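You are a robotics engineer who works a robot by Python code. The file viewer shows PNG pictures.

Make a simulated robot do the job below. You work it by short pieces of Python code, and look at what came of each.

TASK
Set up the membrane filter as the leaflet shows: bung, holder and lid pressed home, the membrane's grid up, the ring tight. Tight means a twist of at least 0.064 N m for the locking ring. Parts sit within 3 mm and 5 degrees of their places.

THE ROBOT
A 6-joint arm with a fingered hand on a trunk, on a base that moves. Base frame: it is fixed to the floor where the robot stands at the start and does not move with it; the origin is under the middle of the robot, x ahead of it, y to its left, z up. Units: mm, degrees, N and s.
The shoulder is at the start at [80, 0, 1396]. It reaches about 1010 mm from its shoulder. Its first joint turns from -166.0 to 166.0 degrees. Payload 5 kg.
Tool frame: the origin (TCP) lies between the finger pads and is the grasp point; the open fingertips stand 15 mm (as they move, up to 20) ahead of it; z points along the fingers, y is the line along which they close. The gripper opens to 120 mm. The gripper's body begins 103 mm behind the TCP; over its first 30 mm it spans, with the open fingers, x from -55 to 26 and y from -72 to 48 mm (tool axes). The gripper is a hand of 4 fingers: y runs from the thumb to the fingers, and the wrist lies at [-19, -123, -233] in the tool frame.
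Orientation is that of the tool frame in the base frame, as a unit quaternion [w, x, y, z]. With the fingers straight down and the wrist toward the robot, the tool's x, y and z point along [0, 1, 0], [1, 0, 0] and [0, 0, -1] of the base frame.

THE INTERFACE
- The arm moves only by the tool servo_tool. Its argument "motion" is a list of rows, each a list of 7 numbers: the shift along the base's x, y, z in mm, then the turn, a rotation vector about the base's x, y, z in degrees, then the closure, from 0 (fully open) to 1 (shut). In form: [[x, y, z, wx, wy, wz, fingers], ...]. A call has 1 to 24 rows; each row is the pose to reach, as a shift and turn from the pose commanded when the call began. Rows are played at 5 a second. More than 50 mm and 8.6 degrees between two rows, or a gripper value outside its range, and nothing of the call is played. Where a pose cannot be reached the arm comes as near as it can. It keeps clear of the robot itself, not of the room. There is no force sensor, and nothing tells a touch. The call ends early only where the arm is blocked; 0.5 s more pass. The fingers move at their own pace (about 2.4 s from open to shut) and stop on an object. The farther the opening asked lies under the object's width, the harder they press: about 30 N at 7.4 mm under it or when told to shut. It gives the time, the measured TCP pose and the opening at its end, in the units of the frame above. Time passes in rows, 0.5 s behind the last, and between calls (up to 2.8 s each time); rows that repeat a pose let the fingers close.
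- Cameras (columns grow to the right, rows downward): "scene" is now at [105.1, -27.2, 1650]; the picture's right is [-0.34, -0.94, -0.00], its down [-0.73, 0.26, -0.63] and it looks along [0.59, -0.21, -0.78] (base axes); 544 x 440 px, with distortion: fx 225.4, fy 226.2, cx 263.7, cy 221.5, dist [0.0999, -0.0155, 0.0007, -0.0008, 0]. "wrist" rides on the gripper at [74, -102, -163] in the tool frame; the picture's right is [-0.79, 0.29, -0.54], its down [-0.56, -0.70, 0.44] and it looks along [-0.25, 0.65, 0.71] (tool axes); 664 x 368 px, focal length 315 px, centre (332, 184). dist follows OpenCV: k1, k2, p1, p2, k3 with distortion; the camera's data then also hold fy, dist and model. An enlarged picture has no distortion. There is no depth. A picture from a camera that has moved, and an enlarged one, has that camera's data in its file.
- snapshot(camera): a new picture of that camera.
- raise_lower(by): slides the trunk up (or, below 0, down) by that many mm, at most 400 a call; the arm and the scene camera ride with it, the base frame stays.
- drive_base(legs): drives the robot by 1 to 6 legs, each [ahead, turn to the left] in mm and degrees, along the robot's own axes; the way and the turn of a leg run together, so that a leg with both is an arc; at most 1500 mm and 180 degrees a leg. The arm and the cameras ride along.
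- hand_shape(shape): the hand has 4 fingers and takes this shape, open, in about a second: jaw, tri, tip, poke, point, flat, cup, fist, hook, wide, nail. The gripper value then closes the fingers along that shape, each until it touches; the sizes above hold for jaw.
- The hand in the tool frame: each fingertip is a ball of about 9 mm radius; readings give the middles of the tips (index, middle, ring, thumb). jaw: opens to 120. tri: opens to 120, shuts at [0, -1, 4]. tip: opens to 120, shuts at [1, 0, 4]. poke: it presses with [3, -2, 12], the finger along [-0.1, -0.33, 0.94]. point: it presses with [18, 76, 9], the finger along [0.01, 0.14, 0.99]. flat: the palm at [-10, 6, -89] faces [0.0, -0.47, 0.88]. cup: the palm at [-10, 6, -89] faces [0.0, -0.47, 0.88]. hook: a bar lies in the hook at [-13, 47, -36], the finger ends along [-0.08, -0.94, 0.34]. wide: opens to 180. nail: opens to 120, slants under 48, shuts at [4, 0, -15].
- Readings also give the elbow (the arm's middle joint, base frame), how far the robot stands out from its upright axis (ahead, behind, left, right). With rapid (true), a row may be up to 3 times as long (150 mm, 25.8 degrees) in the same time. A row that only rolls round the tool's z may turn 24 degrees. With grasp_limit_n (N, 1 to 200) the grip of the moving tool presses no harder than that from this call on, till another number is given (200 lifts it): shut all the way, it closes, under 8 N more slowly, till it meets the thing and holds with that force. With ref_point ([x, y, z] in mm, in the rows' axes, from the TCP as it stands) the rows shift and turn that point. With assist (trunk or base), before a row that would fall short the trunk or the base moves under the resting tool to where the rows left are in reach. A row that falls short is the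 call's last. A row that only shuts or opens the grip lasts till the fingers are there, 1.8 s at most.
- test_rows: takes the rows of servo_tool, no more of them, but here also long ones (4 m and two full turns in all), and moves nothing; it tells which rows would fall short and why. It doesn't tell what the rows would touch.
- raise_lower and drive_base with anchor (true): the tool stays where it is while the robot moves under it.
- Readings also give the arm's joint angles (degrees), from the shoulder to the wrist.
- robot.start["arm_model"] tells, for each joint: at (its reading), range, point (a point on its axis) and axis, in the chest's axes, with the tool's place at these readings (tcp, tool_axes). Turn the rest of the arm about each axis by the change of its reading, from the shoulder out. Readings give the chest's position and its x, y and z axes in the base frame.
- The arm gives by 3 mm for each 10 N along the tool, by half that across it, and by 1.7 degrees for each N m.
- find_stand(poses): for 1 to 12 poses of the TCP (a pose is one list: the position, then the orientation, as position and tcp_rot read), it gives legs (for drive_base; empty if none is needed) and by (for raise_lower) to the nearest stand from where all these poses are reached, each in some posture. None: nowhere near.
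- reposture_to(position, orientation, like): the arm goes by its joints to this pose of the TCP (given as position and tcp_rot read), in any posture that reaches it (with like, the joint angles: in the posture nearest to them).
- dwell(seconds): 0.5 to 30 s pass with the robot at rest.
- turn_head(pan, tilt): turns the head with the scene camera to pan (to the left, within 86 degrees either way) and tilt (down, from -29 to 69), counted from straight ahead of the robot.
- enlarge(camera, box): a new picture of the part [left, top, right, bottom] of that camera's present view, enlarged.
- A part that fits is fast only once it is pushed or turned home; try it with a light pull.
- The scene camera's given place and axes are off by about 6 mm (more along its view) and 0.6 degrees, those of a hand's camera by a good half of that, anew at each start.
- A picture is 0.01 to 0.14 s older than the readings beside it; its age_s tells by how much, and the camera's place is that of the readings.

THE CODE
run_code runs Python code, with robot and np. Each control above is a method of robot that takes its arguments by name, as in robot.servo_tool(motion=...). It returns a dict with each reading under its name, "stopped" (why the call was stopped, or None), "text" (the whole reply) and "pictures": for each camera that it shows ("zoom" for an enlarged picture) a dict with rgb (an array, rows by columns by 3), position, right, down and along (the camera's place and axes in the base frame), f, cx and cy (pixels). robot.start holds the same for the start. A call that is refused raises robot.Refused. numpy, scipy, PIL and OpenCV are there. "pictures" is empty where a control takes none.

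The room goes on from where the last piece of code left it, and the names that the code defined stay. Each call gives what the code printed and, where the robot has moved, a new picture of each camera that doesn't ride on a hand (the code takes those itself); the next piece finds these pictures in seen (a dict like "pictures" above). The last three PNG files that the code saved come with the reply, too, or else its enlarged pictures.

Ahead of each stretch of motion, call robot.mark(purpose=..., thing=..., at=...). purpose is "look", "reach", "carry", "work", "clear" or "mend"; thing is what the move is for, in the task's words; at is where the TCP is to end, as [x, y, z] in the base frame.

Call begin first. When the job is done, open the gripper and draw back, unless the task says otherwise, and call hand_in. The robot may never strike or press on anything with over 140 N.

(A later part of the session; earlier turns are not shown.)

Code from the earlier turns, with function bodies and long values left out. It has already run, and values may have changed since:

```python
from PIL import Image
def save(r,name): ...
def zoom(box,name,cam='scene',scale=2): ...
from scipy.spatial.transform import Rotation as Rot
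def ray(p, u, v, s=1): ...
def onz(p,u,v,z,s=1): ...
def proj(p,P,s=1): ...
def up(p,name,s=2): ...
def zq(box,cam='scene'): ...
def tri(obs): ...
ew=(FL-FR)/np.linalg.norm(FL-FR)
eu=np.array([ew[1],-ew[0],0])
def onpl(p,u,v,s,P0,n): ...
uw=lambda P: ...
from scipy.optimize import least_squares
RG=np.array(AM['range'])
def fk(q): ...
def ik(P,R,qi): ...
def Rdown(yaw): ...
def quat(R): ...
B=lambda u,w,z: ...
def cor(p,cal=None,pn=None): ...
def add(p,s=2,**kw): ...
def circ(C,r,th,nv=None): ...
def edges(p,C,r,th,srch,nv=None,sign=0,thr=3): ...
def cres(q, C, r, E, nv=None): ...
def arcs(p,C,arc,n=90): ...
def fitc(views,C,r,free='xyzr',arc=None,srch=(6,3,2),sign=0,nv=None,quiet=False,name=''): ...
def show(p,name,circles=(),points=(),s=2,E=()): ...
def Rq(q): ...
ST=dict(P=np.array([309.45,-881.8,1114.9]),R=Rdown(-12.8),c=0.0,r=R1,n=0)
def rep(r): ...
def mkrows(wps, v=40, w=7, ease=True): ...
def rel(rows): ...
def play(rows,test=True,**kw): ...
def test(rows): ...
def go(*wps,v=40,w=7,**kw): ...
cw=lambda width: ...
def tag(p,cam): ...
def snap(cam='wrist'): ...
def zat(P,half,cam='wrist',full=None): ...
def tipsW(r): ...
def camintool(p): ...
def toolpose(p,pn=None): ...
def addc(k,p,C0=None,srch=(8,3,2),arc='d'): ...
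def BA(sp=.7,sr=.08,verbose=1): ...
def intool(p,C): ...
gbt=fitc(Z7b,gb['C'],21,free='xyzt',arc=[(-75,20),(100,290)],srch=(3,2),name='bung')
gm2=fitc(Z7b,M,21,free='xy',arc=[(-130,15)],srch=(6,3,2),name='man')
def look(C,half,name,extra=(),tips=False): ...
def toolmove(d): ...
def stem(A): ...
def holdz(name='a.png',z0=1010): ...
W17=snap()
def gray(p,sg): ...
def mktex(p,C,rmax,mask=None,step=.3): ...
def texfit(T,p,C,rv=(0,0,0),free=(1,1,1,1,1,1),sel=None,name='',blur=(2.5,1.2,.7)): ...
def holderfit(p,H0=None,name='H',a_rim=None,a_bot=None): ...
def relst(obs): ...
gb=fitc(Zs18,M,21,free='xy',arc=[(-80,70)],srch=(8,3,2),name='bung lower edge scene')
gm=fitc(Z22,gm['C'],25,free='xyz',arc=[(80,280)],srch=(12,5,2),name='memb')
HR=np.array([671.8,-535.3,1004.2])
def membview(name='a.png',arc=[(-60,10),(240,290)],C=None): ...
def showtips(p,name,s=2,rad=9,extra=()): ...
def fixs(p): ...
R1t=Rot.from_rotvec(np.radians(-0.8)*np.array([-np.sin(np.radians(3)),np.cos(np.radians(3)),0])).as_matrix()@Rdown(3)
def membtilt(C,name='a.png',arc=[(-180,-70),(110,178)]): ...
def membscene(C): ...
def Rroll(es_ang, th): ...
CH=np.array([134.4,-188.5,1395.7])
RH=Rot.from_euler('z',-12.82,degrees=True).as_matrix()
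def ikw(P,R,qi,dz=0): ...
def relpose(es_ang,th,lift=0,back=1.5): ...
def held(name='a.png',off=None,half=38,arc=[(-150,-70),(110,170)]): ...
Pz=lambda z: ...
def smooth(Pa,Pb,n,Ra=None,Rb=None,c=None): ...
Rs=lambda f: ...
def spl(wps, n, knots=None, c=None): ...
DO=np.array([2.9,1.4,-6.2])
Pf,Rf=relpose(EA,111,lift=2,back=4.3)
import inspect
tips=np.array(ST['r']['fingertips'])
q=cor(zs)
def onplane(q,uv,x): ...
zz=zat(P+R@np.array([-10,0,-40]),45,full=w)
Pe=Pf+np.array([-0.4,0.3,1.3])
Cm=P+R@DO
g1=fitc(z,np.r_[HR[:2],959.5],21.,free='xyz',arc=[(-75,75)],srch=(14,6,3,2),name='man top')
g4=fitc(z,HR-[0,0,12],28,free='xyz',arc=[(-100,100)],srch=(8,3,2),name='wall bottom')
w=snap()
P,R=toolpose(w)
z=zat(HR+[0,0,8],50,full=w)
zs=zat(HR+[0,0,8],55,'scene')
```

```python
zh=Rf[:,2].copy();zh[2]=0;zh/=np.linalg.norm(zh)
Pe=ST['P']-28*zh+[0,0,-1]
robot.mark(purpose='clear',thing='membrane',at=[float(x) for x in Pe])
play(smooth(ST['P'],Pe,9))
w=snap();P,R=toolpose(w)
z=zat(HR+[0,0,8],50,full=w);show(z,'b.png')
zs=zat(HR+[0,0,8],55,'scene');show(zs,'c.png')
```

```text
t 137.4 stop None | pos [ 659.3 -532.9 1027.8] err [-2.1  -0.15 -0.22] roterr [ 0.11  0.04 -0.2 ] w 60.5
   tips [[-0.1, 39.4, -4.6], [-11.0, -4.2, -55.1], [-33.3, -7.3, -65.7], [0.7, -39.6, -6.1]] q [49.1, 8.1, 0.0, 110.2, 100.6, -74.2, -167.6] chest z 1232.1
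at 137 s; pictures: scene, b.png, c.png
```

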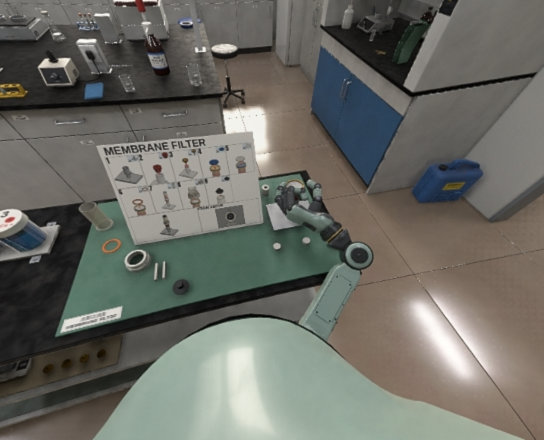

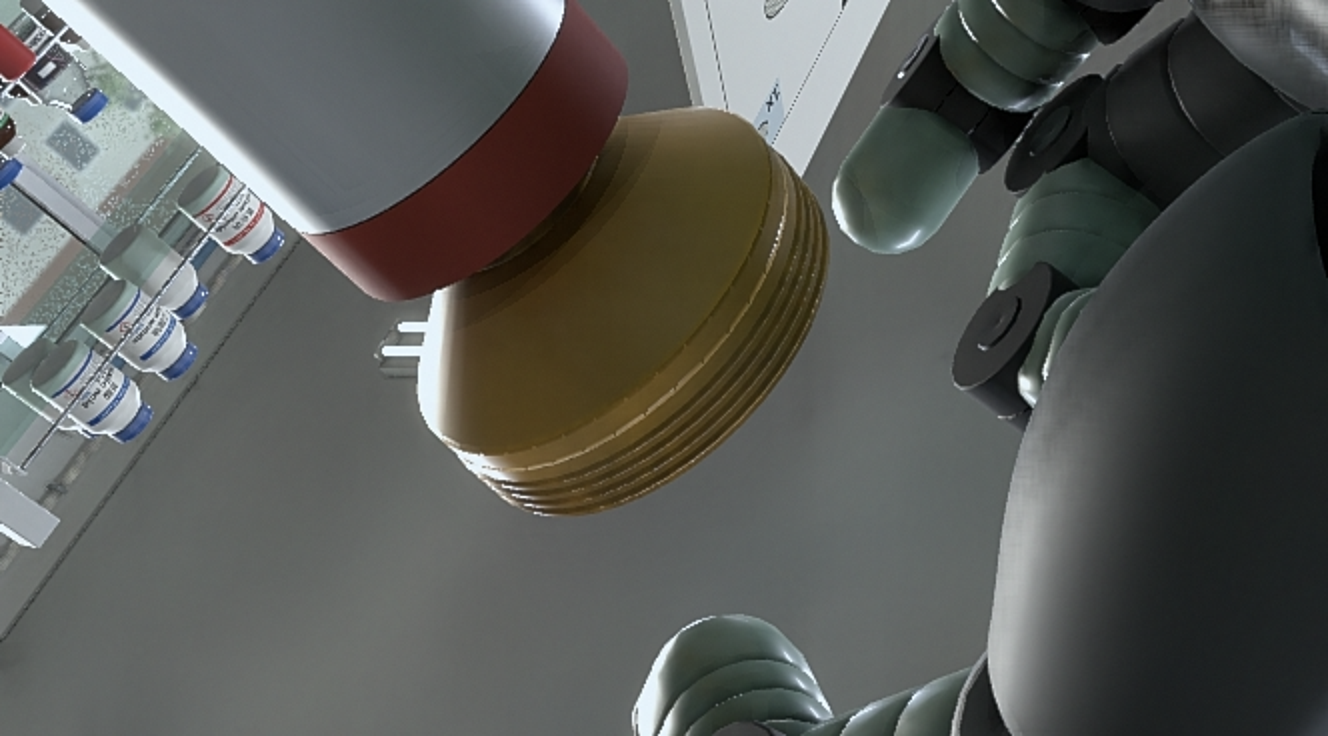

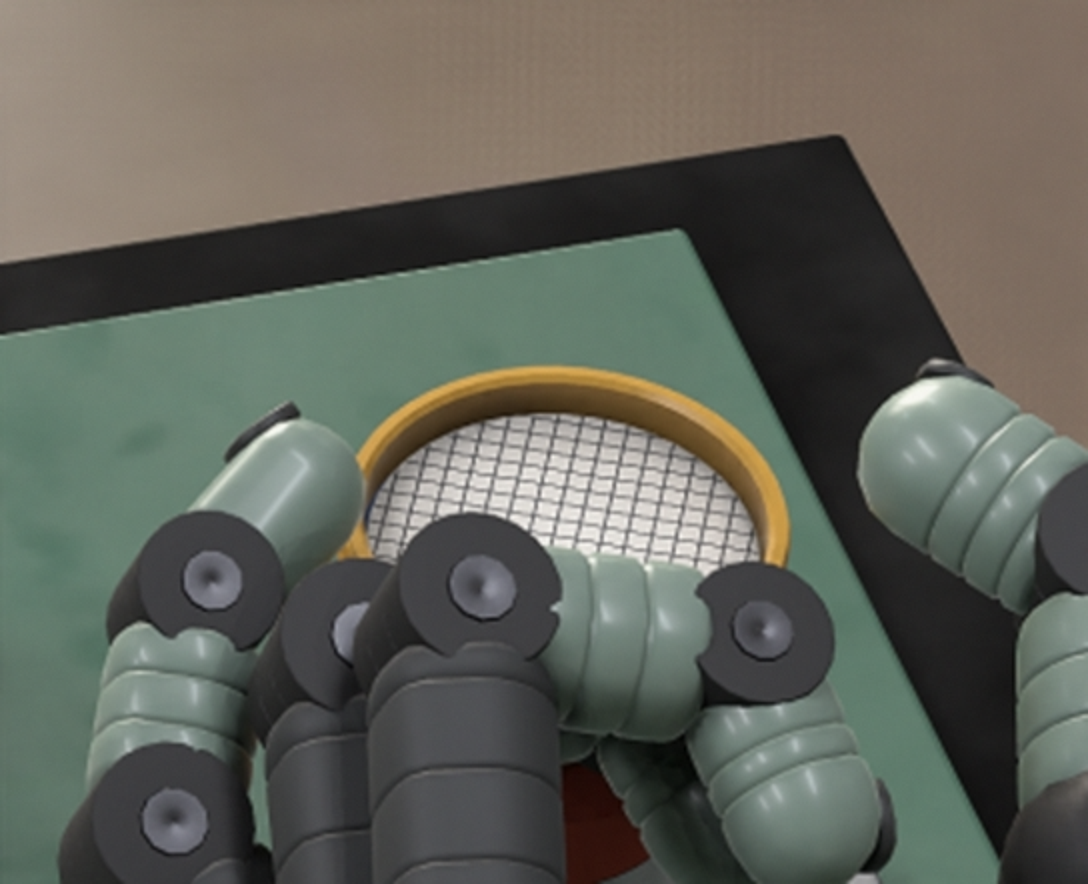

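```python
import linecache
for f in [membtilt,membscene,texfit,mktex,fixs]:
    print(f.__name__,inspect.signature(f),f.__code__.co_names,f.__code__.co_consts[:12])
zs=zat(HR+[0,0,0],34,'scene');show(zs,'c.png')
g=fitc(zs,HR+[1,-3,-3],28,free='xyz',arc=[(-178,-100),(85,178)],srch=(14,6,3,2),name='rim')
show(zs,'c.png',[g,(g['C']-[0,0,6],25.3)])
```

```text
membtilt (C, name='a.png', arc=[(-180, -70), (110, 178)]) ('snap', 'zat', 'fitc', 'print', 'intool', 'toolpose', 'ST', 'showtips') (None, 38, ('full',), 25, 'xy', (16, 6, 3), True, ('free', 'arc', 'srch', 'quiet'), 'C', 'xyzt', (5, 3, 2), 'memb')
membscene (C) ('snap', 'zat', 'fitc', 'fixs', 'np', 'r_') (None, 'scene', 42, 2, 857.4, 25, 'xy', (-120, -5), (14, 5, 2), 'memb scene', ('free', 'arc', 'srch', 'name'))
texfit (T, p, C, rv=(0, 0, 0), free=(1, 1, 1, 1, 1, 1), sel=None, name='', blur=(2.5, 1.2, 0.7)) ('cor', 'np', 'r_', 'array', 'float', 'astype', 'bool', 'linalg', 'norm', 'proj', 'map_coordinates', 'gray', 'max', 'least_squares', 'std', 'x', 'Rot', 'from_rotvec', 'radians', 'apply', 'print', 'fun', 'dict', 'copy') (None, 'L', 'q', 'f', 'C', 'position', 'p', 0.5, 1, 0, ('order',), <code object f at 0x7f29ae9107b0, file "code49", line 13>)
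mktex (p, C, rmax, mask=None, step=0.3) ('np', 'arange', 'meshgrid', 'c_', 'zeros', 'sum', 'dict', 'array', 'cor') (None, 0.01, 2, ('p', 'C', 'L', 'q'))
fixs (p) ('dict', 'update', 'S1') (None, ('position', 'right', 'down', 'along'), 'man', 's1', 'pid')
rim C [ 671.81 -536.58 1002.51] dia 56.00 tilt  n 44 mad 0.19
at 137 s; pictures: c.png
```

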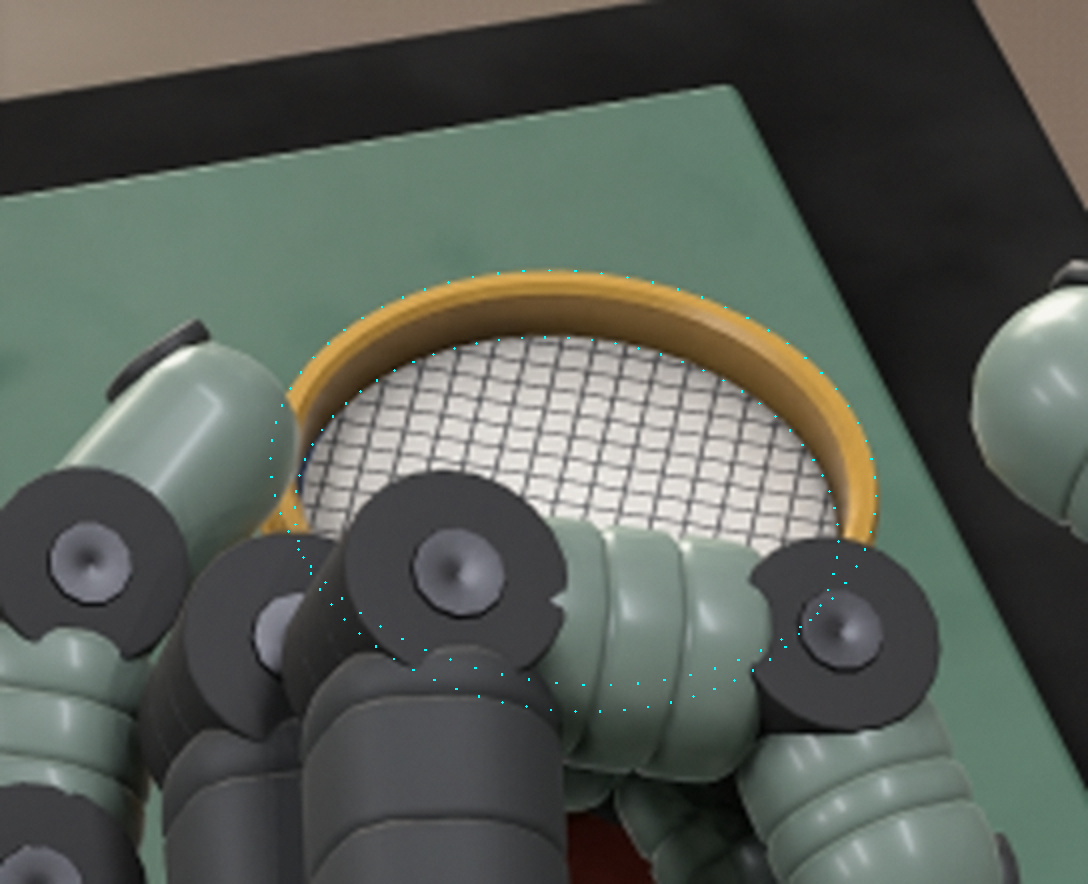

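```python
SF2=snap('scene')
S2={}
S2['gas']=zat([796,42,858],42,'scene',SF2)
S2['fun']=zat([891,56,900],75,'scene',SF2)
S2['ring']=zat([698,-27,870],48,'scene',SF2)
S2['lid']=zat([562,-122,865],40,'scene',SF2)
def im(p,s=1): 
    I=Image.fromarray(p['rgb']);return I.resize((int(I.width*s),int(I.height*s)),Image.BICUBIC)
show(S2['gas'],'a.png');show(S2['fun'],'b.png');show(S2['ring'],'c.png')
```

```text
at 137 s; pictures: a.png, b.png, c.png
```

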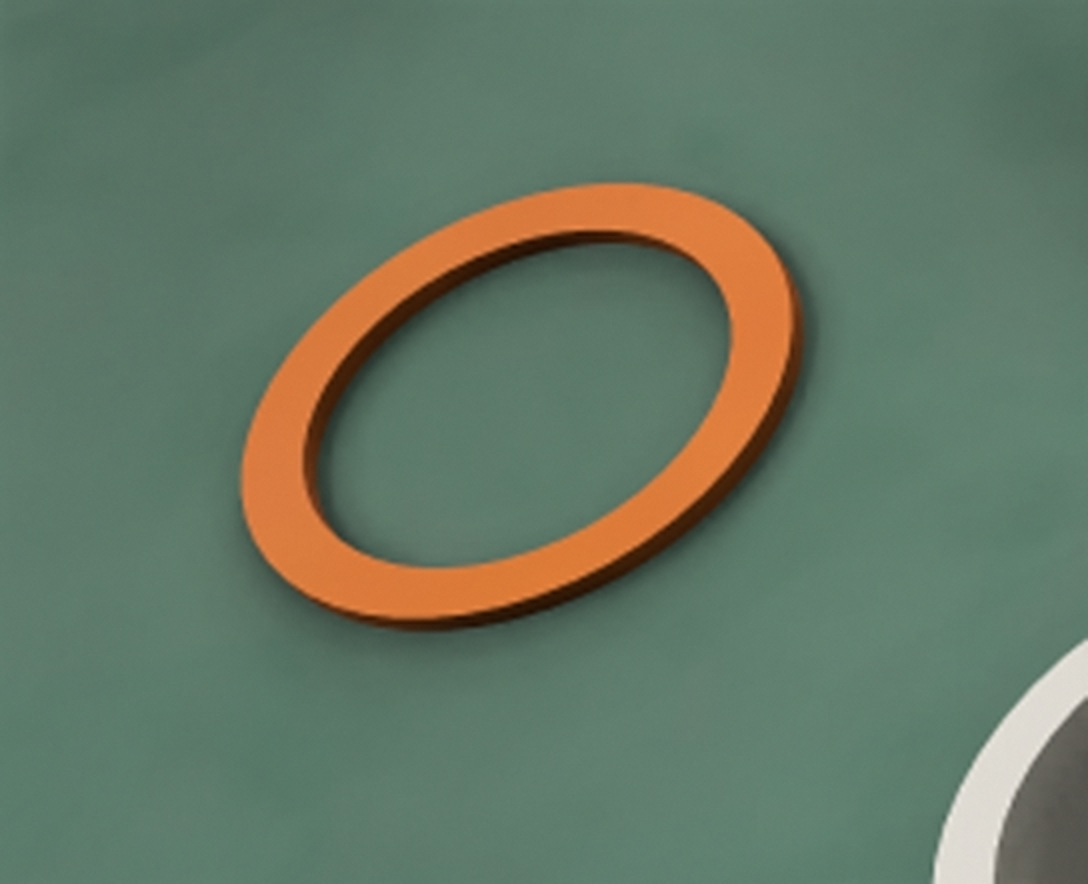

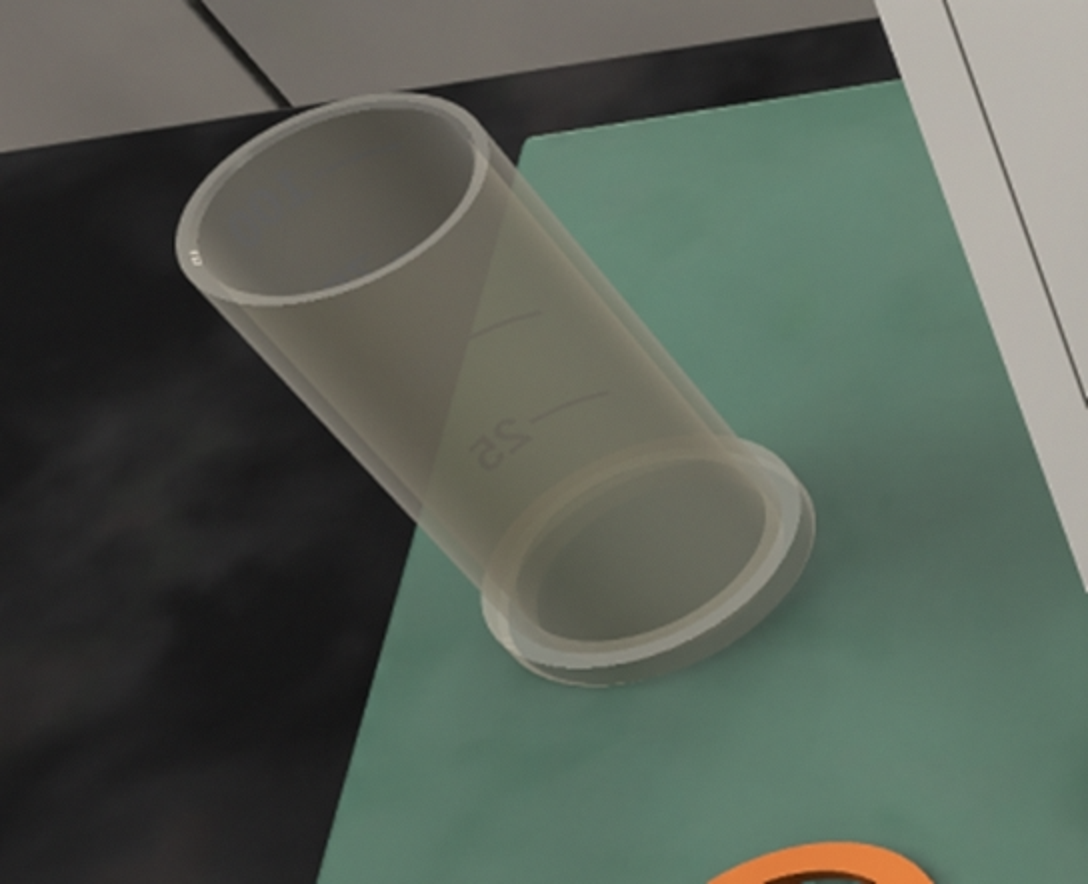

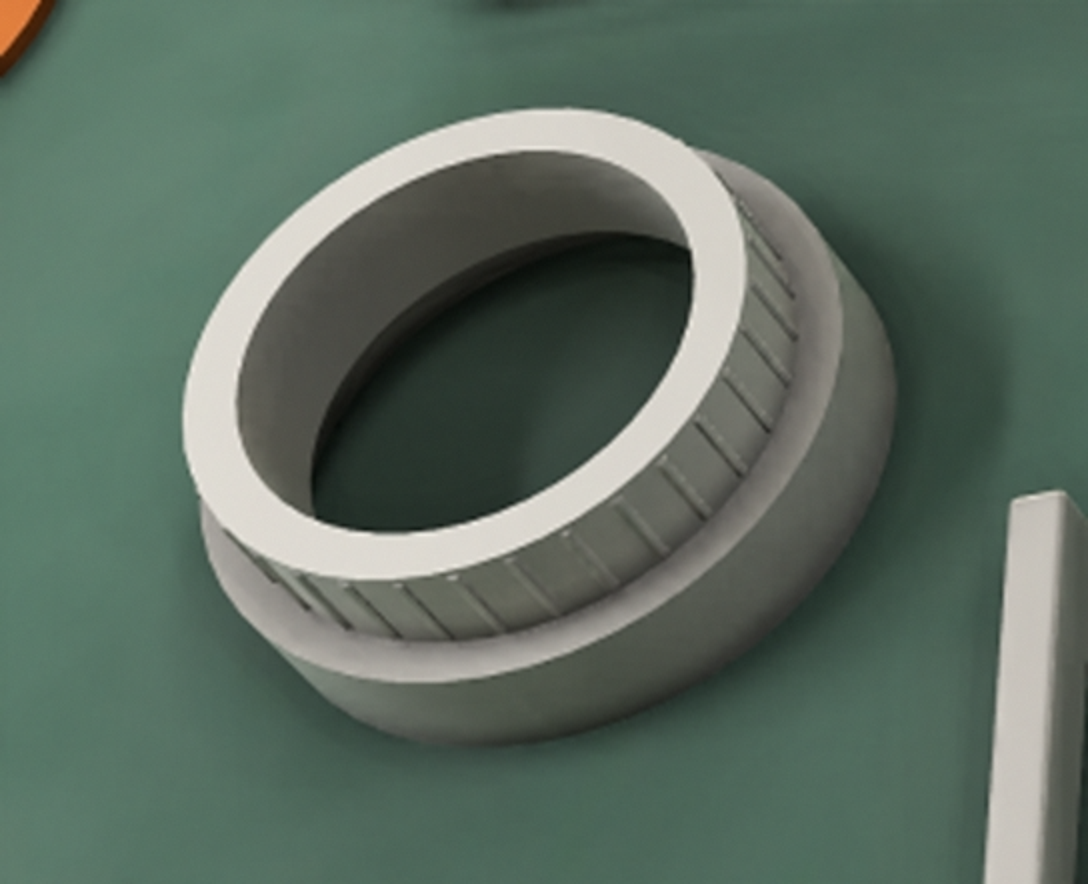

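```python
def pfit(p,uv,z=None,C=None,free='xyr',r=25,s=2,name=''):
    q=cor(p);uv=(np.array(uv,float)+.5)/s-.5;E=np.c_[np.zeros(len(uv)),uv]
    if C is None:
        d=np.outer((uv[:,0]-q['cx'])/q['f'],q['right'])+np.outer((uv[:,1]-q['cy'])/q['f'],q['down'])+q['along']
        C=(q['position']+d*((z-q['position'][2])/d[:,2])[:,None]).mean(0)
    x=np.r_[C,r];m=np.array([k in free for k in 'xyzr'])
    def f(y):
        a=x.copy();a[m]=y;return cres(q,a[:3],a[3],E)
    x[m]=least_squares(f,x[m]).x;return x[:3],x[3]
L={}
ZM=856.4
C,r=pfit(S2['gas'],[(241,480),(420,618),(700,490),(793,320),(620,183),(400,255)],z=ZM+2)
L['gas']=fitc(S2['gas'],C,r,free='xyr',srch=(3,2),name='gasket top')
g=fitc(S2['gas'],L['gas']['C'],19,free='r',srch=(4,2),name='gasket inner')
g2=fitc(S2['gas'],L['gas']['C']-[0,0,2],L['gas']['r'],free='z',arc=[(-60,60)],srch=(3,2),name='gasket bottom')
# funnel
C,r=pfit(S2['fun'],[(482,605),(580,667),(720,630),(798,505),(730,437)],z=ZM+5)
L['fl']=fitc(S2['fun'],C,r,free='xyr',arc=[(-100,100)],srch=(3,2),name='flange top')
g3=fitc(S2['fun'],L['fl']['C']-[0,0,5],L['fl']['r'],free='z',arc=[(-60,60)],srch=(3,2),name='flange bottom')
C,r=pfit(S2['fun'],[(176,245),(260,304),(420,250),(490,160),(400,92),(270,130)],C=L['fl']['C']+[0,0,75],free='zr',r=21);print(C,2*r)
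L['ft']=fitc(S2['fun'],C,r,free='xyr',srch=(3,2),name='funnel top')
g4=fitc(S2['fun'],L['ft']['C'],L['ft']['r']-2,free='r',srch=(3,2),name='funnel inner')
show(S2['fun'],'a.png',[L['fl'],g3,L['ft'],g4])
# ring
C,r=pfit(S2['ring'],[(320,705),(480,745),(700,670),(860,510),(897,400)],z=ZM,r=32)
L['rb']=fitc(S2['ring'],C,r,free='xyr',arc=[(-75,75)],srch=(3,2),name='ring bottom')
C,r=pfit(S2['ring'],[(202,520),(410,681),(660,605),(842,310),(720,157)],C=L['rb']['C']+[0,0,12],free='zr',r=32);print(C,2*r)
L['rs']=fitc(S2['ring'],C,r,free='xyr',arc=[(-110,110)],srch=(3,2),name='skirt top')
C,r=pfit(S2['ring'],[(184,420),(370,579),(620,490),(746,260),(560,108),(340,200)],C=L['rs']['C']+[0,0,12],free='zr',r=28);print(C,2*r)
L['rt']=fitc(S2['ring'],C,r,free='xyr',srch=(3,2),name='ring top')
g5=fitc(S2['ring'],L['rt']['C'],22.5,free='r',srch=(5,2),name='ring inner')
show(S2['ring'],'b.png',[L['rb'],L['rs'],L['rt'],g5]);show(S2['lid'],'c.png')
```

```text
gasket top C [805.14  44.93 858.4 ] dia 50.06 tilt  n 90 mad 0.09
gasket inner C [805.14  44.93 858.4 ] dia 38.94 tilt  n 90 mad 0.07
gasket bottom C [805.14  44.93 855.93] dia 50.06 tilt  n 31 mad 0.09
flange top C [903.61  59.49 861.4 ] dia 50.03 tilt  n 47 mad 0.07
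flange bottom C [903.61  59.49 856.29] dia 50.03 tilt  n 25 mad 0.15
[903.61  59.49 950.51] 43.87590064840549
funnel top C [903.73  59.39 950.51] dia 44.07 tilt  n 88 mad 0.07
funnel inner C [903.73  59.39 950.51] dia 40.57 tilt  n 82 mad 0.09
ring bottom C [707.34 -24.42 856.4 ] dia 66.84 tilt  n 20 mad 0.29
[707.34 -24.42 868.95] 65.12769164683922
skirt top C [707.31 -24.11 868.95] dia 65.30 tilt  n 55 mad 0.09
[707.31 -24.11 882.12] 55.7169419844695
ring top C [708.03 -23.82 882.12] dia 56.37 tilt  n 90 mad 0.09
ring inner C [708.03 -23.82 882.12] dia 45.77 tilt  n 90 mad 0.07
at 137 s; pictures: a.png, b.png, c.png
```

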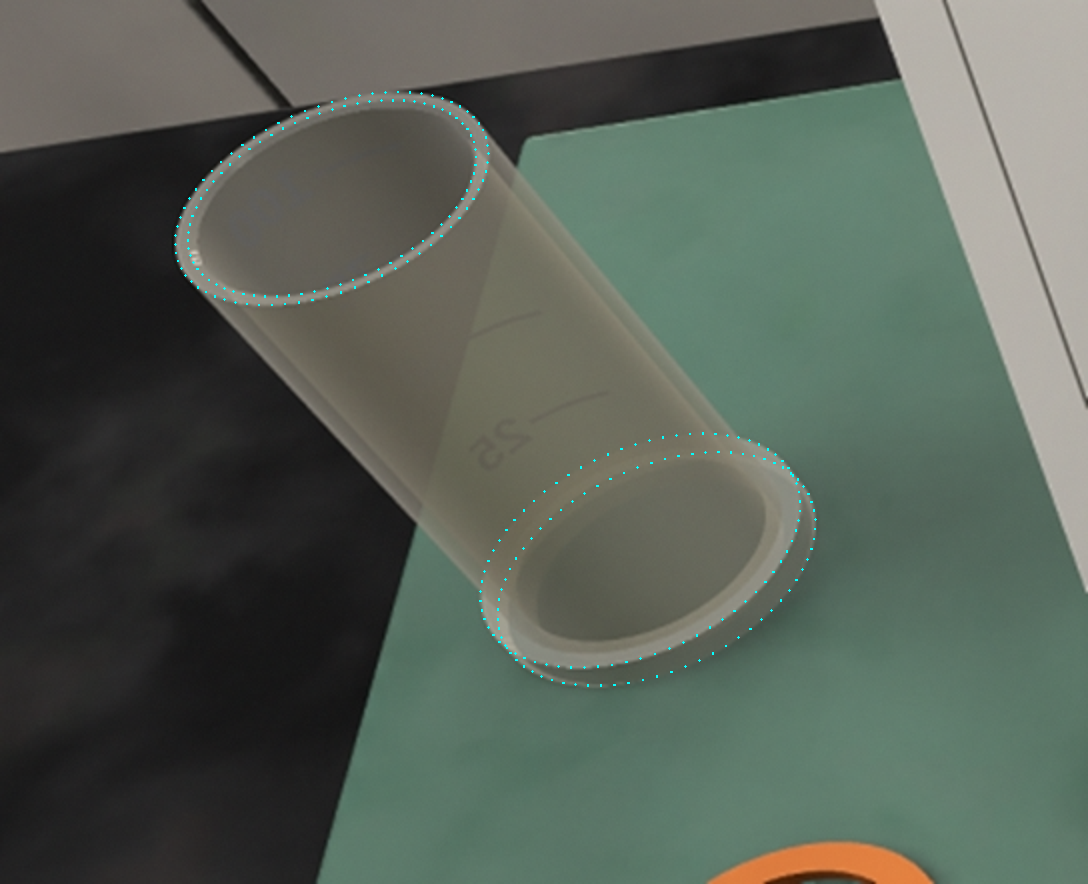

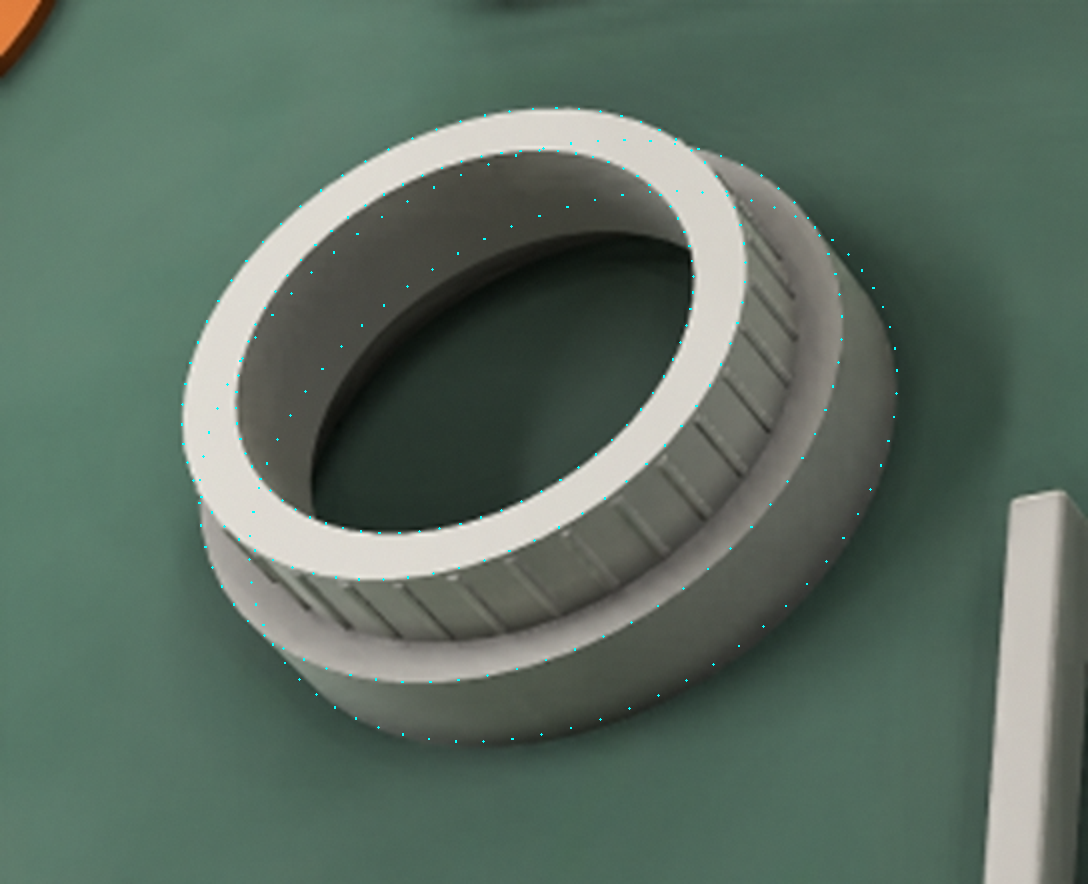

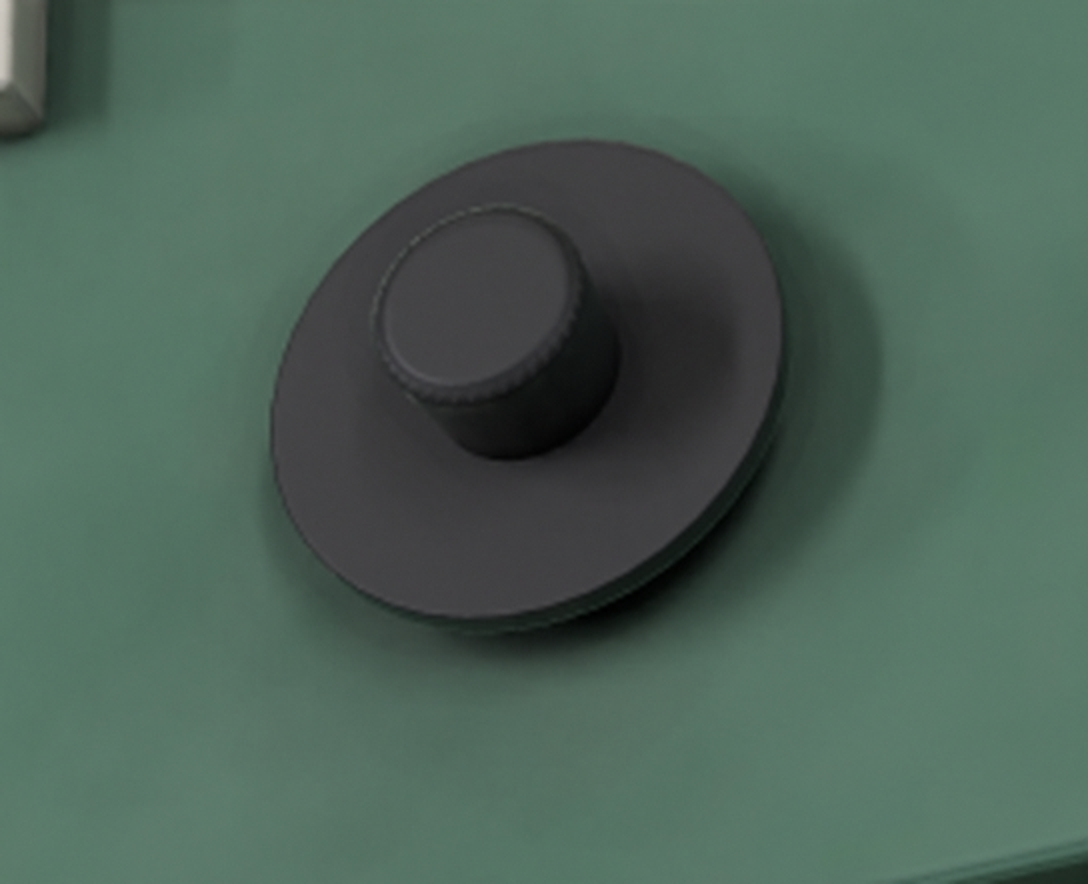

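```python
gb_=fitc(S2['ring'],L['rt']['C']-[0,0,15],22.9,free='z',arc=[(-178,-135),(135,178)],srch=(10,3,2),name='bore lower edge')
C,r=pfit(S2['lid'],[(273,440),(480,617),(700,510),(783,320),(590,140),(380,210)],z=ZM+10,r=22)
L['lt']=fitc(S2['lid'],C,r,free='xyr',srch=(3,2),name='lid top')
print(RG, CH)
qv=np.array([30,10,0,90,0,-60,0.])
def scan(P,dz,yaws,q=None):
    out=[];q=QV.copy() if q is None else q
    for y in yaws:
        q1,e,pts=ikw(np.array(P,float),Rdown(y),q,dz)
        out.append((y,np.round(q1).astype(int).tolist(),np.round(e,1)))
        if np.max(e)<2: q=q1
    return out
QV=np.array(W17['rd']['joint angles']);print(QV)
for nm,P in [('gas',(805,45,850)),('fun',(904,59,935)),('ring',(707,-24,880)),('lid',(570,-120,878))]:
    for dz in (-50,0,50,100):
        print(nm,dz)
        for o in scan(P,dz,(3,18,33,48)): print('   ',o)
```

```text
bore lower edge C [708.03 -23.82 864.98] dia 45.80 tilt  n 22 mad 0.08
lid top C [ 570.19 -120.85  866.4 ] dia 43.76 tilt  n 90 mad 0.32
[[-164.  164.]
 [ -66.  124.]
 [   0.    0.]
 [   2.  147.]
 [-164.  164.]
 [-115.  115.]
 [-172.  172.]] [ 134.4 -188.5 1395.7]
[ 32.6  -3.4   0.  120.9  26.7 -90.9 -41.6]
gas -50
    (3, [-38, 23, 0, 90, -14, -79, 21], np.float64(0.0))
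    (18, [-35, 23, 0, 91, -2, -76, 4], np.float64(0.0))
    (33, [-31, 24, 0, 89, 9, -77, -14], np.float64(0.0))
    (48, [-28, 26, 0, 85, 19, -79, -31], np.float64(0.0))
gas 0
    (3, [-38, 21, 0, 84, -14, -71, 23], np.float64(0.0))
    (18, [-35, 21, 0, 85, -3, -69, 4], np.float64(0.0))
    (33, [-31, 22, 0, 83, 9, -69, -15], np.float64(0.0))
    (48, [-28, 25, 0, 79, 20, -72, -33], np.float64(0.0))
gas 50
    (3, [-38, 21, 0, 77, -15, -63, 25], np.float64(0.0))
    (18, [-35, 20, 0, 77, -3, -61, 5], np.float64(0.0))
    (33, [-31, 22, 0, 75, 10, -61, -16], np.float64(0.0))
    (48, [-28, 24, 0, 71, 21, -64, -36], np.float64(0.0))
gas 100
    (3, [-38, 21, 0, 67, -16, -55, 28], np.float64(0.0))
    (18, [-35, 21, 0, 68, -3, -52, 5], np.float64(0.0))
    (33, [-31, 22, 0, 66, 11, -52, -18], np.float64(0.0))
    (48, [-28, 25, 0, 61, 23, -56, -40], np.float64(0.0))
fun -50
    (3, [-36, 40, 0, 74, -12, -80, 18], np.float64(0.0))
    (18, [-33, 40, 0, 75, -1, -78, 2], np.float64(0.0))
    (33, [-30, 42, 0, 72, 10, -78, -15], np.float64(0.0))
    (48, [-27, 44, 0, 67, 20, -79, -32], np.float64(0.0))
fun 0
    (3, [-36, 38, 0, 70, -12, -73, 20], np.float64(0.0))
    (18, [-33, 38, 0, 70, -1, -71, 2], np.float64(0.0))
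    (33, [-30, 40, 0, 67, 10, -71, -16], np.float64(0.0))
    (48, [-27, 43, 0, 61, 20, -73, -34], np.float64(0.0))
fun 50
    (3, [-36, 37, 0, 63, -13, -66, 21], np.float64(0.0))
    (18, [-33, 37, 0, 64, -1, -64, 2], np.float64(0.0))
    (33, [-30, 39, 0, 61, 11, -64, -18], np.float64(0.0))
    (48, [-27, 42, 0, 54, 21, -66, -37], np.float64(0.0))
fun 100
    (3, [-36, 37, 0, 55, -14, -57, 24], np.float64(0.0))
    (18, [-33, 37, 0, 55, -1, -55, 2], np.float64(0.0))
    (33, [-30, 39, 0, 52, 12, -55, -20], np.float64(0.0))
    (48, [-27, 43, 0, 44, 23, -57, -41], np.float64(0.0))
ring -50
    (3, [-36, 9, 0, 116, -12, -90, 16], np.float64(0.0))
    (18, [-31, 9, 0, 116, 0, -88, 0], np.float64(0.0))
    (33, [-27, 10, 0, 114, 11, -89, -16], np.float64(0.0))
    (48, [-23, 13, 0, 111, 22, -92, -31], np.float64(0.0))
ring 0
    (3, [-36, 6, 0, 110, -12, -81, 18], np.float64(0.0))
    (18, [-31, 6, 0, 110, 0, -80, 0], np.float64(0.0))
    (33, [-27, 8, 0, 109, 12, -81, -17], np.float64(0.0))
    (48, [-23, 10, 0, 105, 22, -85, -34], np.float64(0.0))
ring 50
    (3, [-36, 4, 0, 104, -12, -73, 20], np.float64(0.0))
    (18, [-31, 4, 0, 104, 0, -71, 0], np.float64(0.0))
    (33, [-27, 6, 0, 102, 12, -73, -19], np.float64(0.0))
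    (48, [-23, 8, 0, 99, 22, -77, -37], np.float64(0.0))
ring 100
    (3, [-36, 3, 0, 97, -13, -65, 21], np.float64(0.0))
    (18, [-31, 3, 0, 97, 0, -63, 0], np.float64(0.0))
    (33, [-27, 5, 0, 95, 13, -65, -21], np.float64(0.0))
    (48, [-23, 8, 0, 92, 23, -70, -40], np.float64(0.0))
lid -50
    (3, [-27, -13, 0, 139, -7, -90, 9], np.float64(0.0))
    (18, [-20, -12, 0, 139, 7, -90, -9], np.float64(0.0))
    (33, [-13, -10, 0, 137, 19, -94, -25], np.float64(0.0))
    (48, [-9, -6, 0, 133, 29, -101, -40], np.float64(0.0))
lid 0
    (3, [-27, -16, 0, 133, -7, -80, 10], np.float64(0.0))
    (18, [-20, -16, 0, 132, 7, -80, -10], np.float64(0.0))
    (33, [-13, -13, 0, 130, 19, -85, -29], np.float64(0.0))
    (48, [-9, -9, 0, 127, 28, -92, -44], np.float64(0.0))
lid 50
    (3, [-27, -19, 0, 126, -7, -71, 11], np.float64(0.0))
    (18, [-20, -18, 0, 125, 7, -71, -11], np.float64(0.0))
    (33, [-13, -15, 0, 123, 19, -76, -32], np.float64(0.0))
    (48, [-9, -12, 0, 120, 28, -84, -48], np.float64(0.0))
lid 100
    (3, [-27, -19, 0, 118, -8, -62, 13], np.float64(0.0))
    (18, [-20, -19, 0, 117, 8, -62, -12], np.float64(0.0))
    (33, [-13, -16, 0, 116, 20, -68, -35], np.float64(0.0))
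    (48, [-9, -13, 0, 113, 29, -77, -52], np.float64(0.0))
at 137 s; pictures: none, as the robot has not moved
```

```python
robot.mark(purpose='clear',thing='membrane',at=[float(x) for x in ST['P']+[0,0,270]])
r=robot.raise_lower(by=270);ST['P']=ST['P']+[0,0,270];rep(r)
SF3=snap('scene')
zs=zat(HR,36,'scene',SF3)
g=fitc(zs,HR+[1,-2,-1],28,free='xy',arc=[(-178,-90),(90,178)],srch=(14,6,3,2),name='rim')
show(zs,'c.png',[(g['C']-[0,0,6],25.3)])
w=snap();z=zat(HR,60,full=w);show(z,'b.png')
```

```text
t 141.1 stop None | pos [ 660.8 -532.4 1296.2] err [-0.6   0.35 -1.82] roterr [ 0.09  0.14 -0.03] w 60.5
   tips [[-0.1, 39.4, -4.6], [-11.0, -4.2, -55.1], [-33.3, -7.3, -65.7], [0.7, -39.6, -6.1]] q [49.0, 8.3, 0.0, 110.5, 100.5, -74.1, -167.1] chest z 1498.6
rim C [ 671.21 -535.93 1003.2 ] dia 56.00 tilt  n 43 mad 0.10
at 141 s; pictures: scene, c.png, b.png
```

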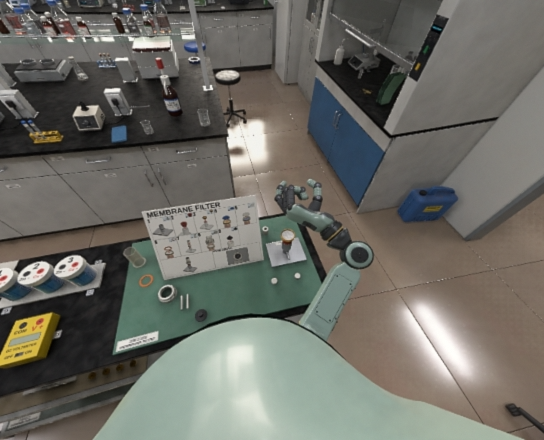

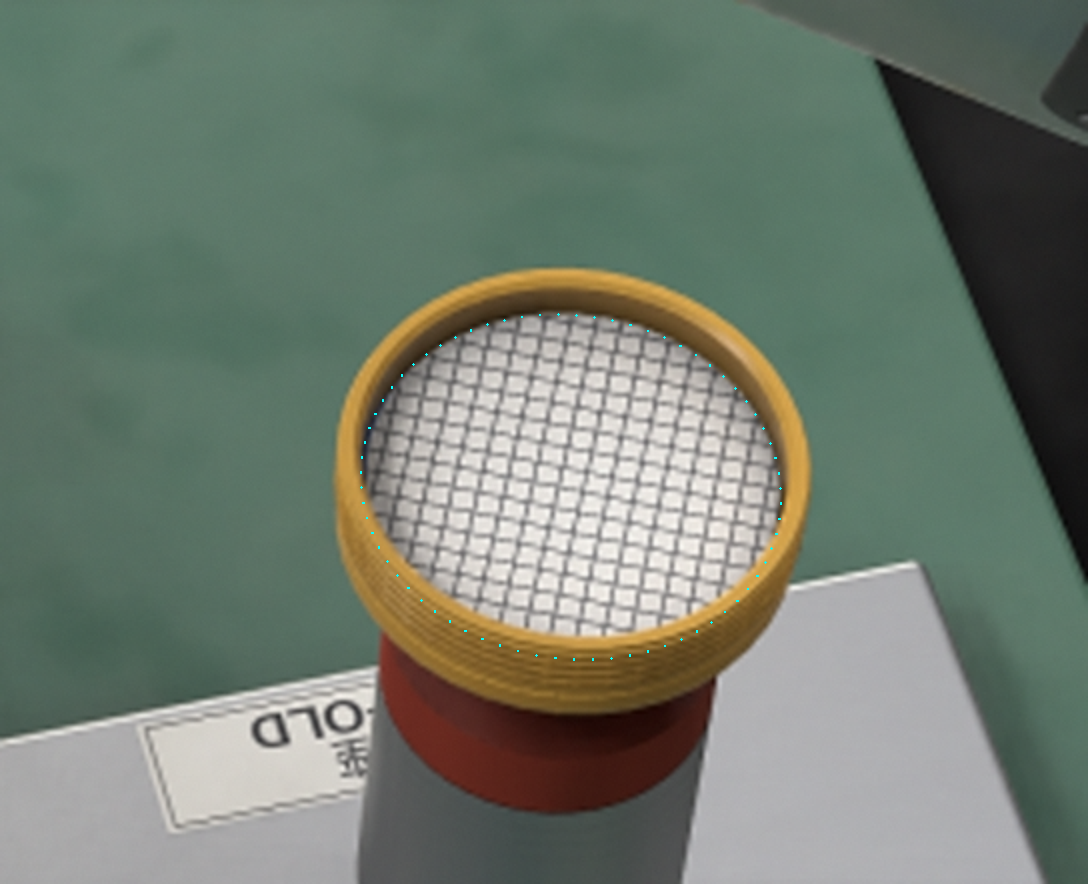

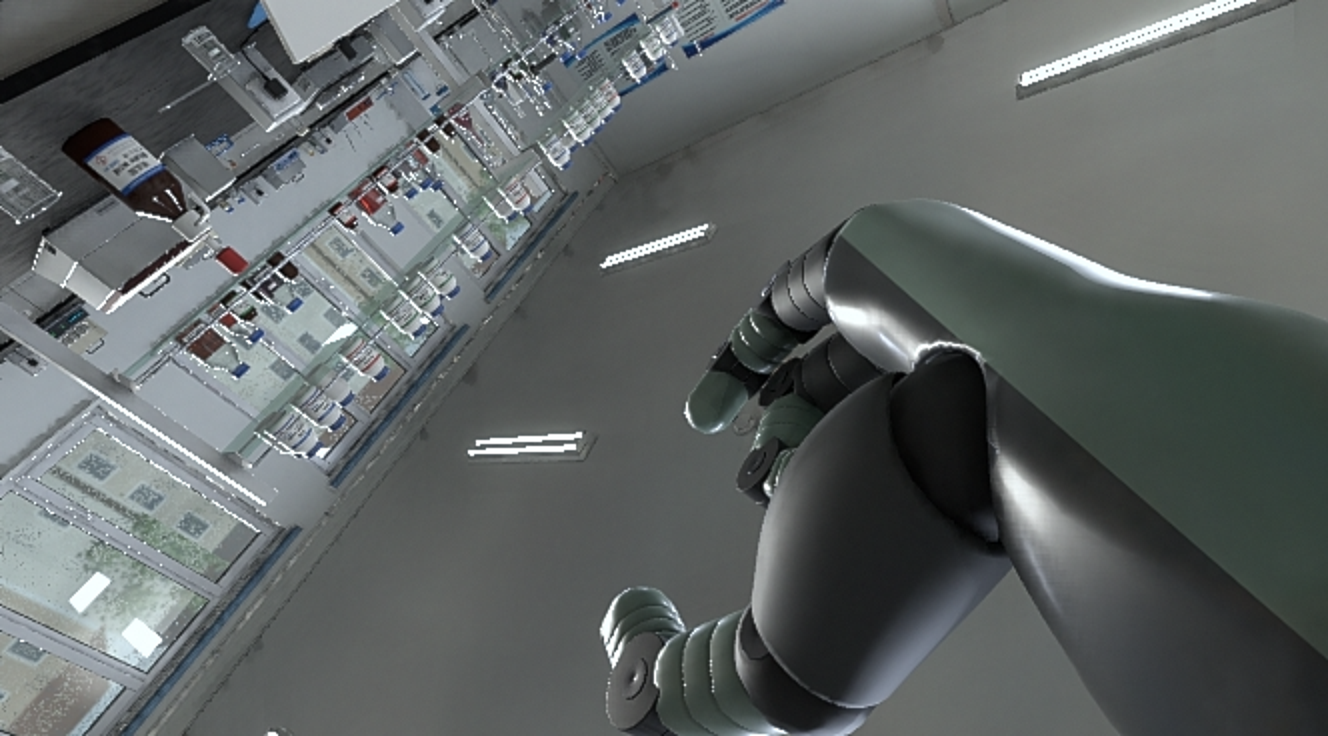

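```python
DZ=1498.6-1395.7+1
SG=zat([805,45,858],42,'scene',SF3);gG=fitc(SG,L['gas']['C']+[0,0,.5],25,free='xyr',srch=(10,3,2),name='gasket')
def fkw(q,dz):
    o=fk(q);return CH+[0,0,dz]+RH@o[0],RH@o[1],[CH+[0,0,dz]+RH@p for p in o[2]]
qn=np.array(ST['r']['joint angles']);print(fkw(qn,DZ)[0],np.round(fkw(qn,DZ)[2]))
HP=np.array([(x,y,z) for x in(-60,-15,29) for y,z in[(-50,5),(0,10),(50,5),(77,-50),(-80,-60),(60,-100),(-85,-110),(20,-160),(-110,-160)]]+[(74+a,-102+b,-163+c) for a in(-25,25) for b in(-25,25) for c in(-25,25)],float)
def dleaf(X):
    u=X@np.r_[eu[:2],0];w_=X@np.r_[ew[:2],0];z=X[:,2]
    a=np.array([752,856.]);b=np.array([897,1120.]);p=np.c_[u,z];t=np.clip((p-a)@(b-a)/((b-a)@(b-a)),0,1)
    d=np.linalg.norm(p-a-t[:,None]*(b-a),axis=1);dw=np.maximum(0,np.maximum(w_-137,-277-w_));return np.hypot(d,dw)
def dcyl(X,C,r,ztop): return np.hypot(np.maximum(0,np.linalg.norm(X[:,:2]-C[:2],axis=1)-r),np.maximum(0,X[:,2]-ztop))
FUN=np.array([903.7,59.4,950.5])
def check(rows,dz=None,q=None,every=2,tower=1005):
    dz=DZ if dz is None else dz;q=np.array(ST['r']['joint angles']) if q is None else q;pp=(ST['P'],ST['R'])
    for i,(P,R,c) in enumerate(rows):
        q,e,pts=ikw(P,R,q,dz);X=P+HP@R.T
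        st=(np.linalg.norm(P-pp[0]),np.degrees(Rot.from_matrix(R@pp[1].T).magnitude()));pp=(P,R)
        if i%every==0 or i==len(rows)-1 or e>1 or st[0]>50 or st[1]>8.6: print(i,np.round(P),np.round(q).astype(int),'e%.0f'%e,'step %.0f %.1f'%st,'leaf %.0f fun %.0f tower %.0f low %.0f'%(dleaf(X).min(),dcyl(X,FUN,22,950).min(),dcyl(X,HR,30,tower).min(),X[:,2].min()-ZM))
GAS=gG['C'].copy()
YG=30
Rg=Rdown(YG)@(Rdown(3).T@R1t)
Pg=np.r_[GAS[:2],0]-Rg@np.array([3,2.7,0]);Pg[2]=905
Pw=B(690,185,990)
qw,e,_=ikw(Pw,Rdown(YG-3),QV,DZ);print(qw,e)
wps=[fkw(qn+f*(qw-qn),DZ)[:2] for f in (.2,.4,.6,.8)]
for p_,_ in wps: print(p_,uw(p_))
rows=spl(wps+[(Pw,Rdown(YG-3)),(Pg,Rg)],34);check(rows)
```

```text
gasket C [804.39  44.98 858.9 ] dia 50.02 tilt  n 90 mad 0.08
[ 660.73 -532.06 1297.74] [[ 212. -206. 1605.]
 [ 212. -206. 1500.]
 [ 221. -221. 1379.]
 [ 258. -292. 1103.]
 [ 312. -392. 1121.]
 [ 408. -571. 1232.]
 [ 471. -549. 1252.]]
[-35.86  10.63   0.   105.74   2.44 -79.44  -3.6 ] 2.592674498743654e-13
[ 754.68 -410.56 1196.86] [ 823.62 -244.46 1196.86]
[ 787.42 -281.6  1109.37] [ 828.79 -111.51 1109.37]
[ 778.71 -163.   1045.84] [ 795.58    2.67 1045.84]
[ 749.69  -57.95 1007.15] [ 745.32   99.38 1007.15]
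0 [ 663. -532. 1297.] [  49    8    0  110  100  -74 -167] e0 step 2 0.4 leaf 200 fun 621 tower 180 low 281
2 [ 672. -523. 1289.] [  48    9    0  110   99  -74 -164] e0 step 9 1.8 leaf 188 fun 609 tower 172 low 278
4 [ 689. -507. 1274.] [  45    9    0  110   96  -75 -160] e0 step 16 3.1 leaf 167 fun 586 tower 158 low 271
6 [ 712. -481. 1252.] [  41    9    0  109   92  -75 -153] e0 step 22 4.3 leaf 142 fun 553 tower 142 low 263
8 [ 737. -446. 1224.] [  37    9    0  109   87  -75 -144] e0 step 27 5.2 leaf 106 fun 511 tower 123 low 254
10 [ 758. -402. 1191.] [  31    9    0  110   79  -75 -132] e0 step 30 6.0 leaf 78 fun 463 tower 118 low 241
12 [ 777. -348. 1152.] [  24    9    0  110   70  -75 -118] e0 step 35 7.0 leaf 60 fun 398 tower 138 low 232
14 [ 787. -287. 1113.] [  16    9    0  109   62  -76 -103] e0 step 37 7.3 leaf 33 fun 329 tower 175 low 216
16 [ 785. -222. 1075.] [  7   9   0 108  52 -77 -86] e0 step 38 7.8 leaf 16 fun 261 tower 226 low 183
18 [ 777. -154. 1042.] [ -3  10   0 107  40 -77 -66] e0 step 37 7.0 leaf 7 fun 198 tower 276 low 158
20 [ 760.  -88. 1016.] [-14  10   0 107  28 -79 -46] e0 step 36 7.2 leaf 8 fun 152 tower 329 low 142
22 [ 736.  -20. 1001.] [-26  10   0 107  14 -78 -23] e0 step 39 7.1 leaf 27 fun 123 tower 394 low 134
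24 [714.  35. 992.] [-35  11   0 106   3 -80  -4] e0 step 23 4.0 leaf 58 fun 114 tower 453 low 126
26 [724.  39. 973.] [-35  11   0 102   3 -76  -4] e0 step 15 0.1 leaf 49 fun 98 tower 456 low 106
28 [754.  41. 944.] [-34  14   0  93   4 -70  -7] e0 step 21 0.5 leaf 27 fun 61 tower 452 low 78
30 [784.  41. 920.] [-33  18   0  84   6 -64 -10] e0 step 18 0.6 leaf 21 fun 28 tower 448 low 53
32 [801.  41. 907.] [-32  20   0  78   8 -61 -12] e0 step 8 0.4 leaf 1 fun 11 tower 447 low 40
33 [804.  41. 905.] [-32  20   0  77   8 -60 -13] e0 step 3 0.1 leaf 4 fun 8 tower 447 low 39
at 141 s; pictures: 414_zoom.png
```

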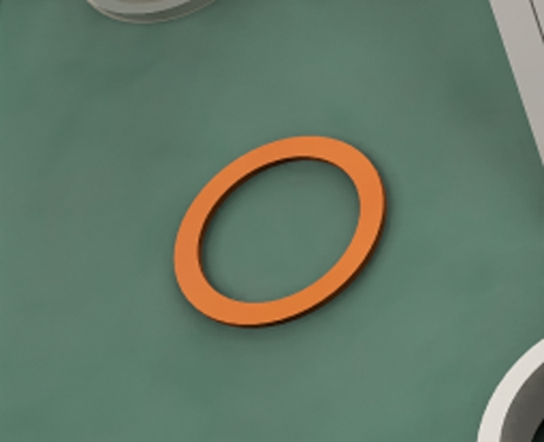

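```python
def ball(c,r): return [np.array(c)+r*np.array(d) for d in[(1,0,0),(-1,0,0),(0,1,0),(0,-1,0),(0,0,1),(.7,.7,0),(-.7,.7,0),(.7,-.7,0),(-.7,-.7,0)]]
HP=np.array(sum([ball(c,r) for c,r in[((0,-40,0),10),((0,-57,-25),11),((5,-64,-70),15),((3,40,0),10),((3,50,-20),10),((3,63,-48),11),((-11,40,0),10),((-11,63,-48),11),((-33,23,-35),10),((-33,-8,-50),10),((74,-102,-163),28)]],[])+[np.array((x,y,z)) for x in(-55,-15,26) for y,z in[(48,-78),(48,-103),(15,-85),(-20,-103),(-45,-118),(-72,-133),(20,-133)]]+[np.array((x,y,z)) for x in(-60,29) for y,z in[(-80,-155),(-10,-155),(-110,-190)]],float)
YG=32;Rg=Rdown(YG)@(Rdown(3).T@R1t)
Pg=np.r_[GAS[:2],0]-Rg@np.array([3,2.7,0]);Pg[2]=893
wp2=[(B(u_,w_,z_),R_) for (u_,w_,z_),(_,R_) in zip([(760,-250,1215),(738,-120,1135),(715,-5,1070),(705,100,1015)],wps)]
rows=spl(wp2+[(B(735,190,965),Rdown(YG-3)),(Pg,Rg)],32);check(rows);test(rows)
print(uw(GAS),uw(FUN))
# leaflet left edge overlay
zl=zat(B(815,137,970),150,'scene',SF3);show(zl,'a.png',[],[B(752,137,856.4),B(897,137,1120),B(824.5,137,988)])
```

```text
0 [ 662. -531. 1297.] [  49    8    0  110  100  -74 -167] e0 step 2 0.4 leaf 220 fun 636 tower 192 low 288
2 [ 665. -521. 1291.] [  48    8    0  111   99  -75 -163] e0 step 8 1.9 leaf 212 fun 626 tower 188 low 285
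4 [ 672. -501. 1277.] [  47    7    0  113   96  -77 -157] e0 step 14 3.4 leaf 199 fun 606 tower 183 low 280
6 [ 680. -471. 1258.] [  45    6    0  115   93  -79 -149] e0 step 20 4.7 leaf 185 fun 578 tower 180 low 274
8 [ 688. -430. 1232.] [  41    5    0  117   87  -80 -138] e0 step 26 5.6 leaf 167 fun 542 tower 185 low 269
10 [ 693. -381. 1201.] [  36    2    0  121   80  -81 -125] e0 step 31 6.5 leaf 147 fun 491 tower 193 low 268
12 [ 696. -321. 1165.] [  28    1    0  124   70  -83 -110] e0 step 36 7.3 leaf 138 fun 429 tower 195 low 271
14 [ 697. -257. 1127.] [ 18   0   0 125  61 -84 -94] e0 step 38 7.4 leaf 132 fun 364 tower 220 low 250
16 [ 698. -190. 1090.] [  6   0   0 125  48 -84 -75] e0 step 38 7.9 leaf 123 fun 297 tower 270 low 212
18 [ 700. -124. 1054.] [ -7   1   0 122  36 -82 -56] e0 step 37 7.0 leaf 109 fun 235 tower 330 low 179
20 [ 708.  -61. 1022.] [-19   5   0 115  23 -81 -37] e0 step 35 6.4 leaf 90 fun 176 tower 376 low 150
22 [728.  -3. 994.] [-29  10   0 107  11 -78 -19] e0 step 35 6.4 leaf 70 fun 123 tower 427 low 125
24 [757.  32. 967.] [-33  15   0  96   6 -74  -9] e0 step 23 2.2 leaf 58 fun 79 tower 458 low 101
26 [778.  38. 936.] [-32  17   0  87   6 -68 -10] e0 step 19 0.3 leaf 48 fun 47 tower 455 low 70
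28 [794.  41. 910.] [-32  19   0  80   8 -62 -13] e0 step 14 0.7 leaf 34 fun 19 tower 451 low 43
30 [803.  41. 895.] [-31  20   0  75  10 -59 -16] e0 step 6 0.5 leaf 31 fun 10 tower 448 low 28
31 [804.  41. 893.] [-31  21   0  75  10 -59 -16] e0 step 2 0.2 leaf 30 fun 9 tower 447 low 26
32 every row is in reach
fingertips at the last pose, as now bent (base frame): [[777.0, 41.0, 986.0], [744.0, 9.0, 1036.0], [751.0, -12.0, 1046.0], [708.0, 0.0, 985.0]]
[777.41 211.45 858.9 ] [871.54 246.22 950.5 ]
at 141 s; pictures: scene, a.png
```

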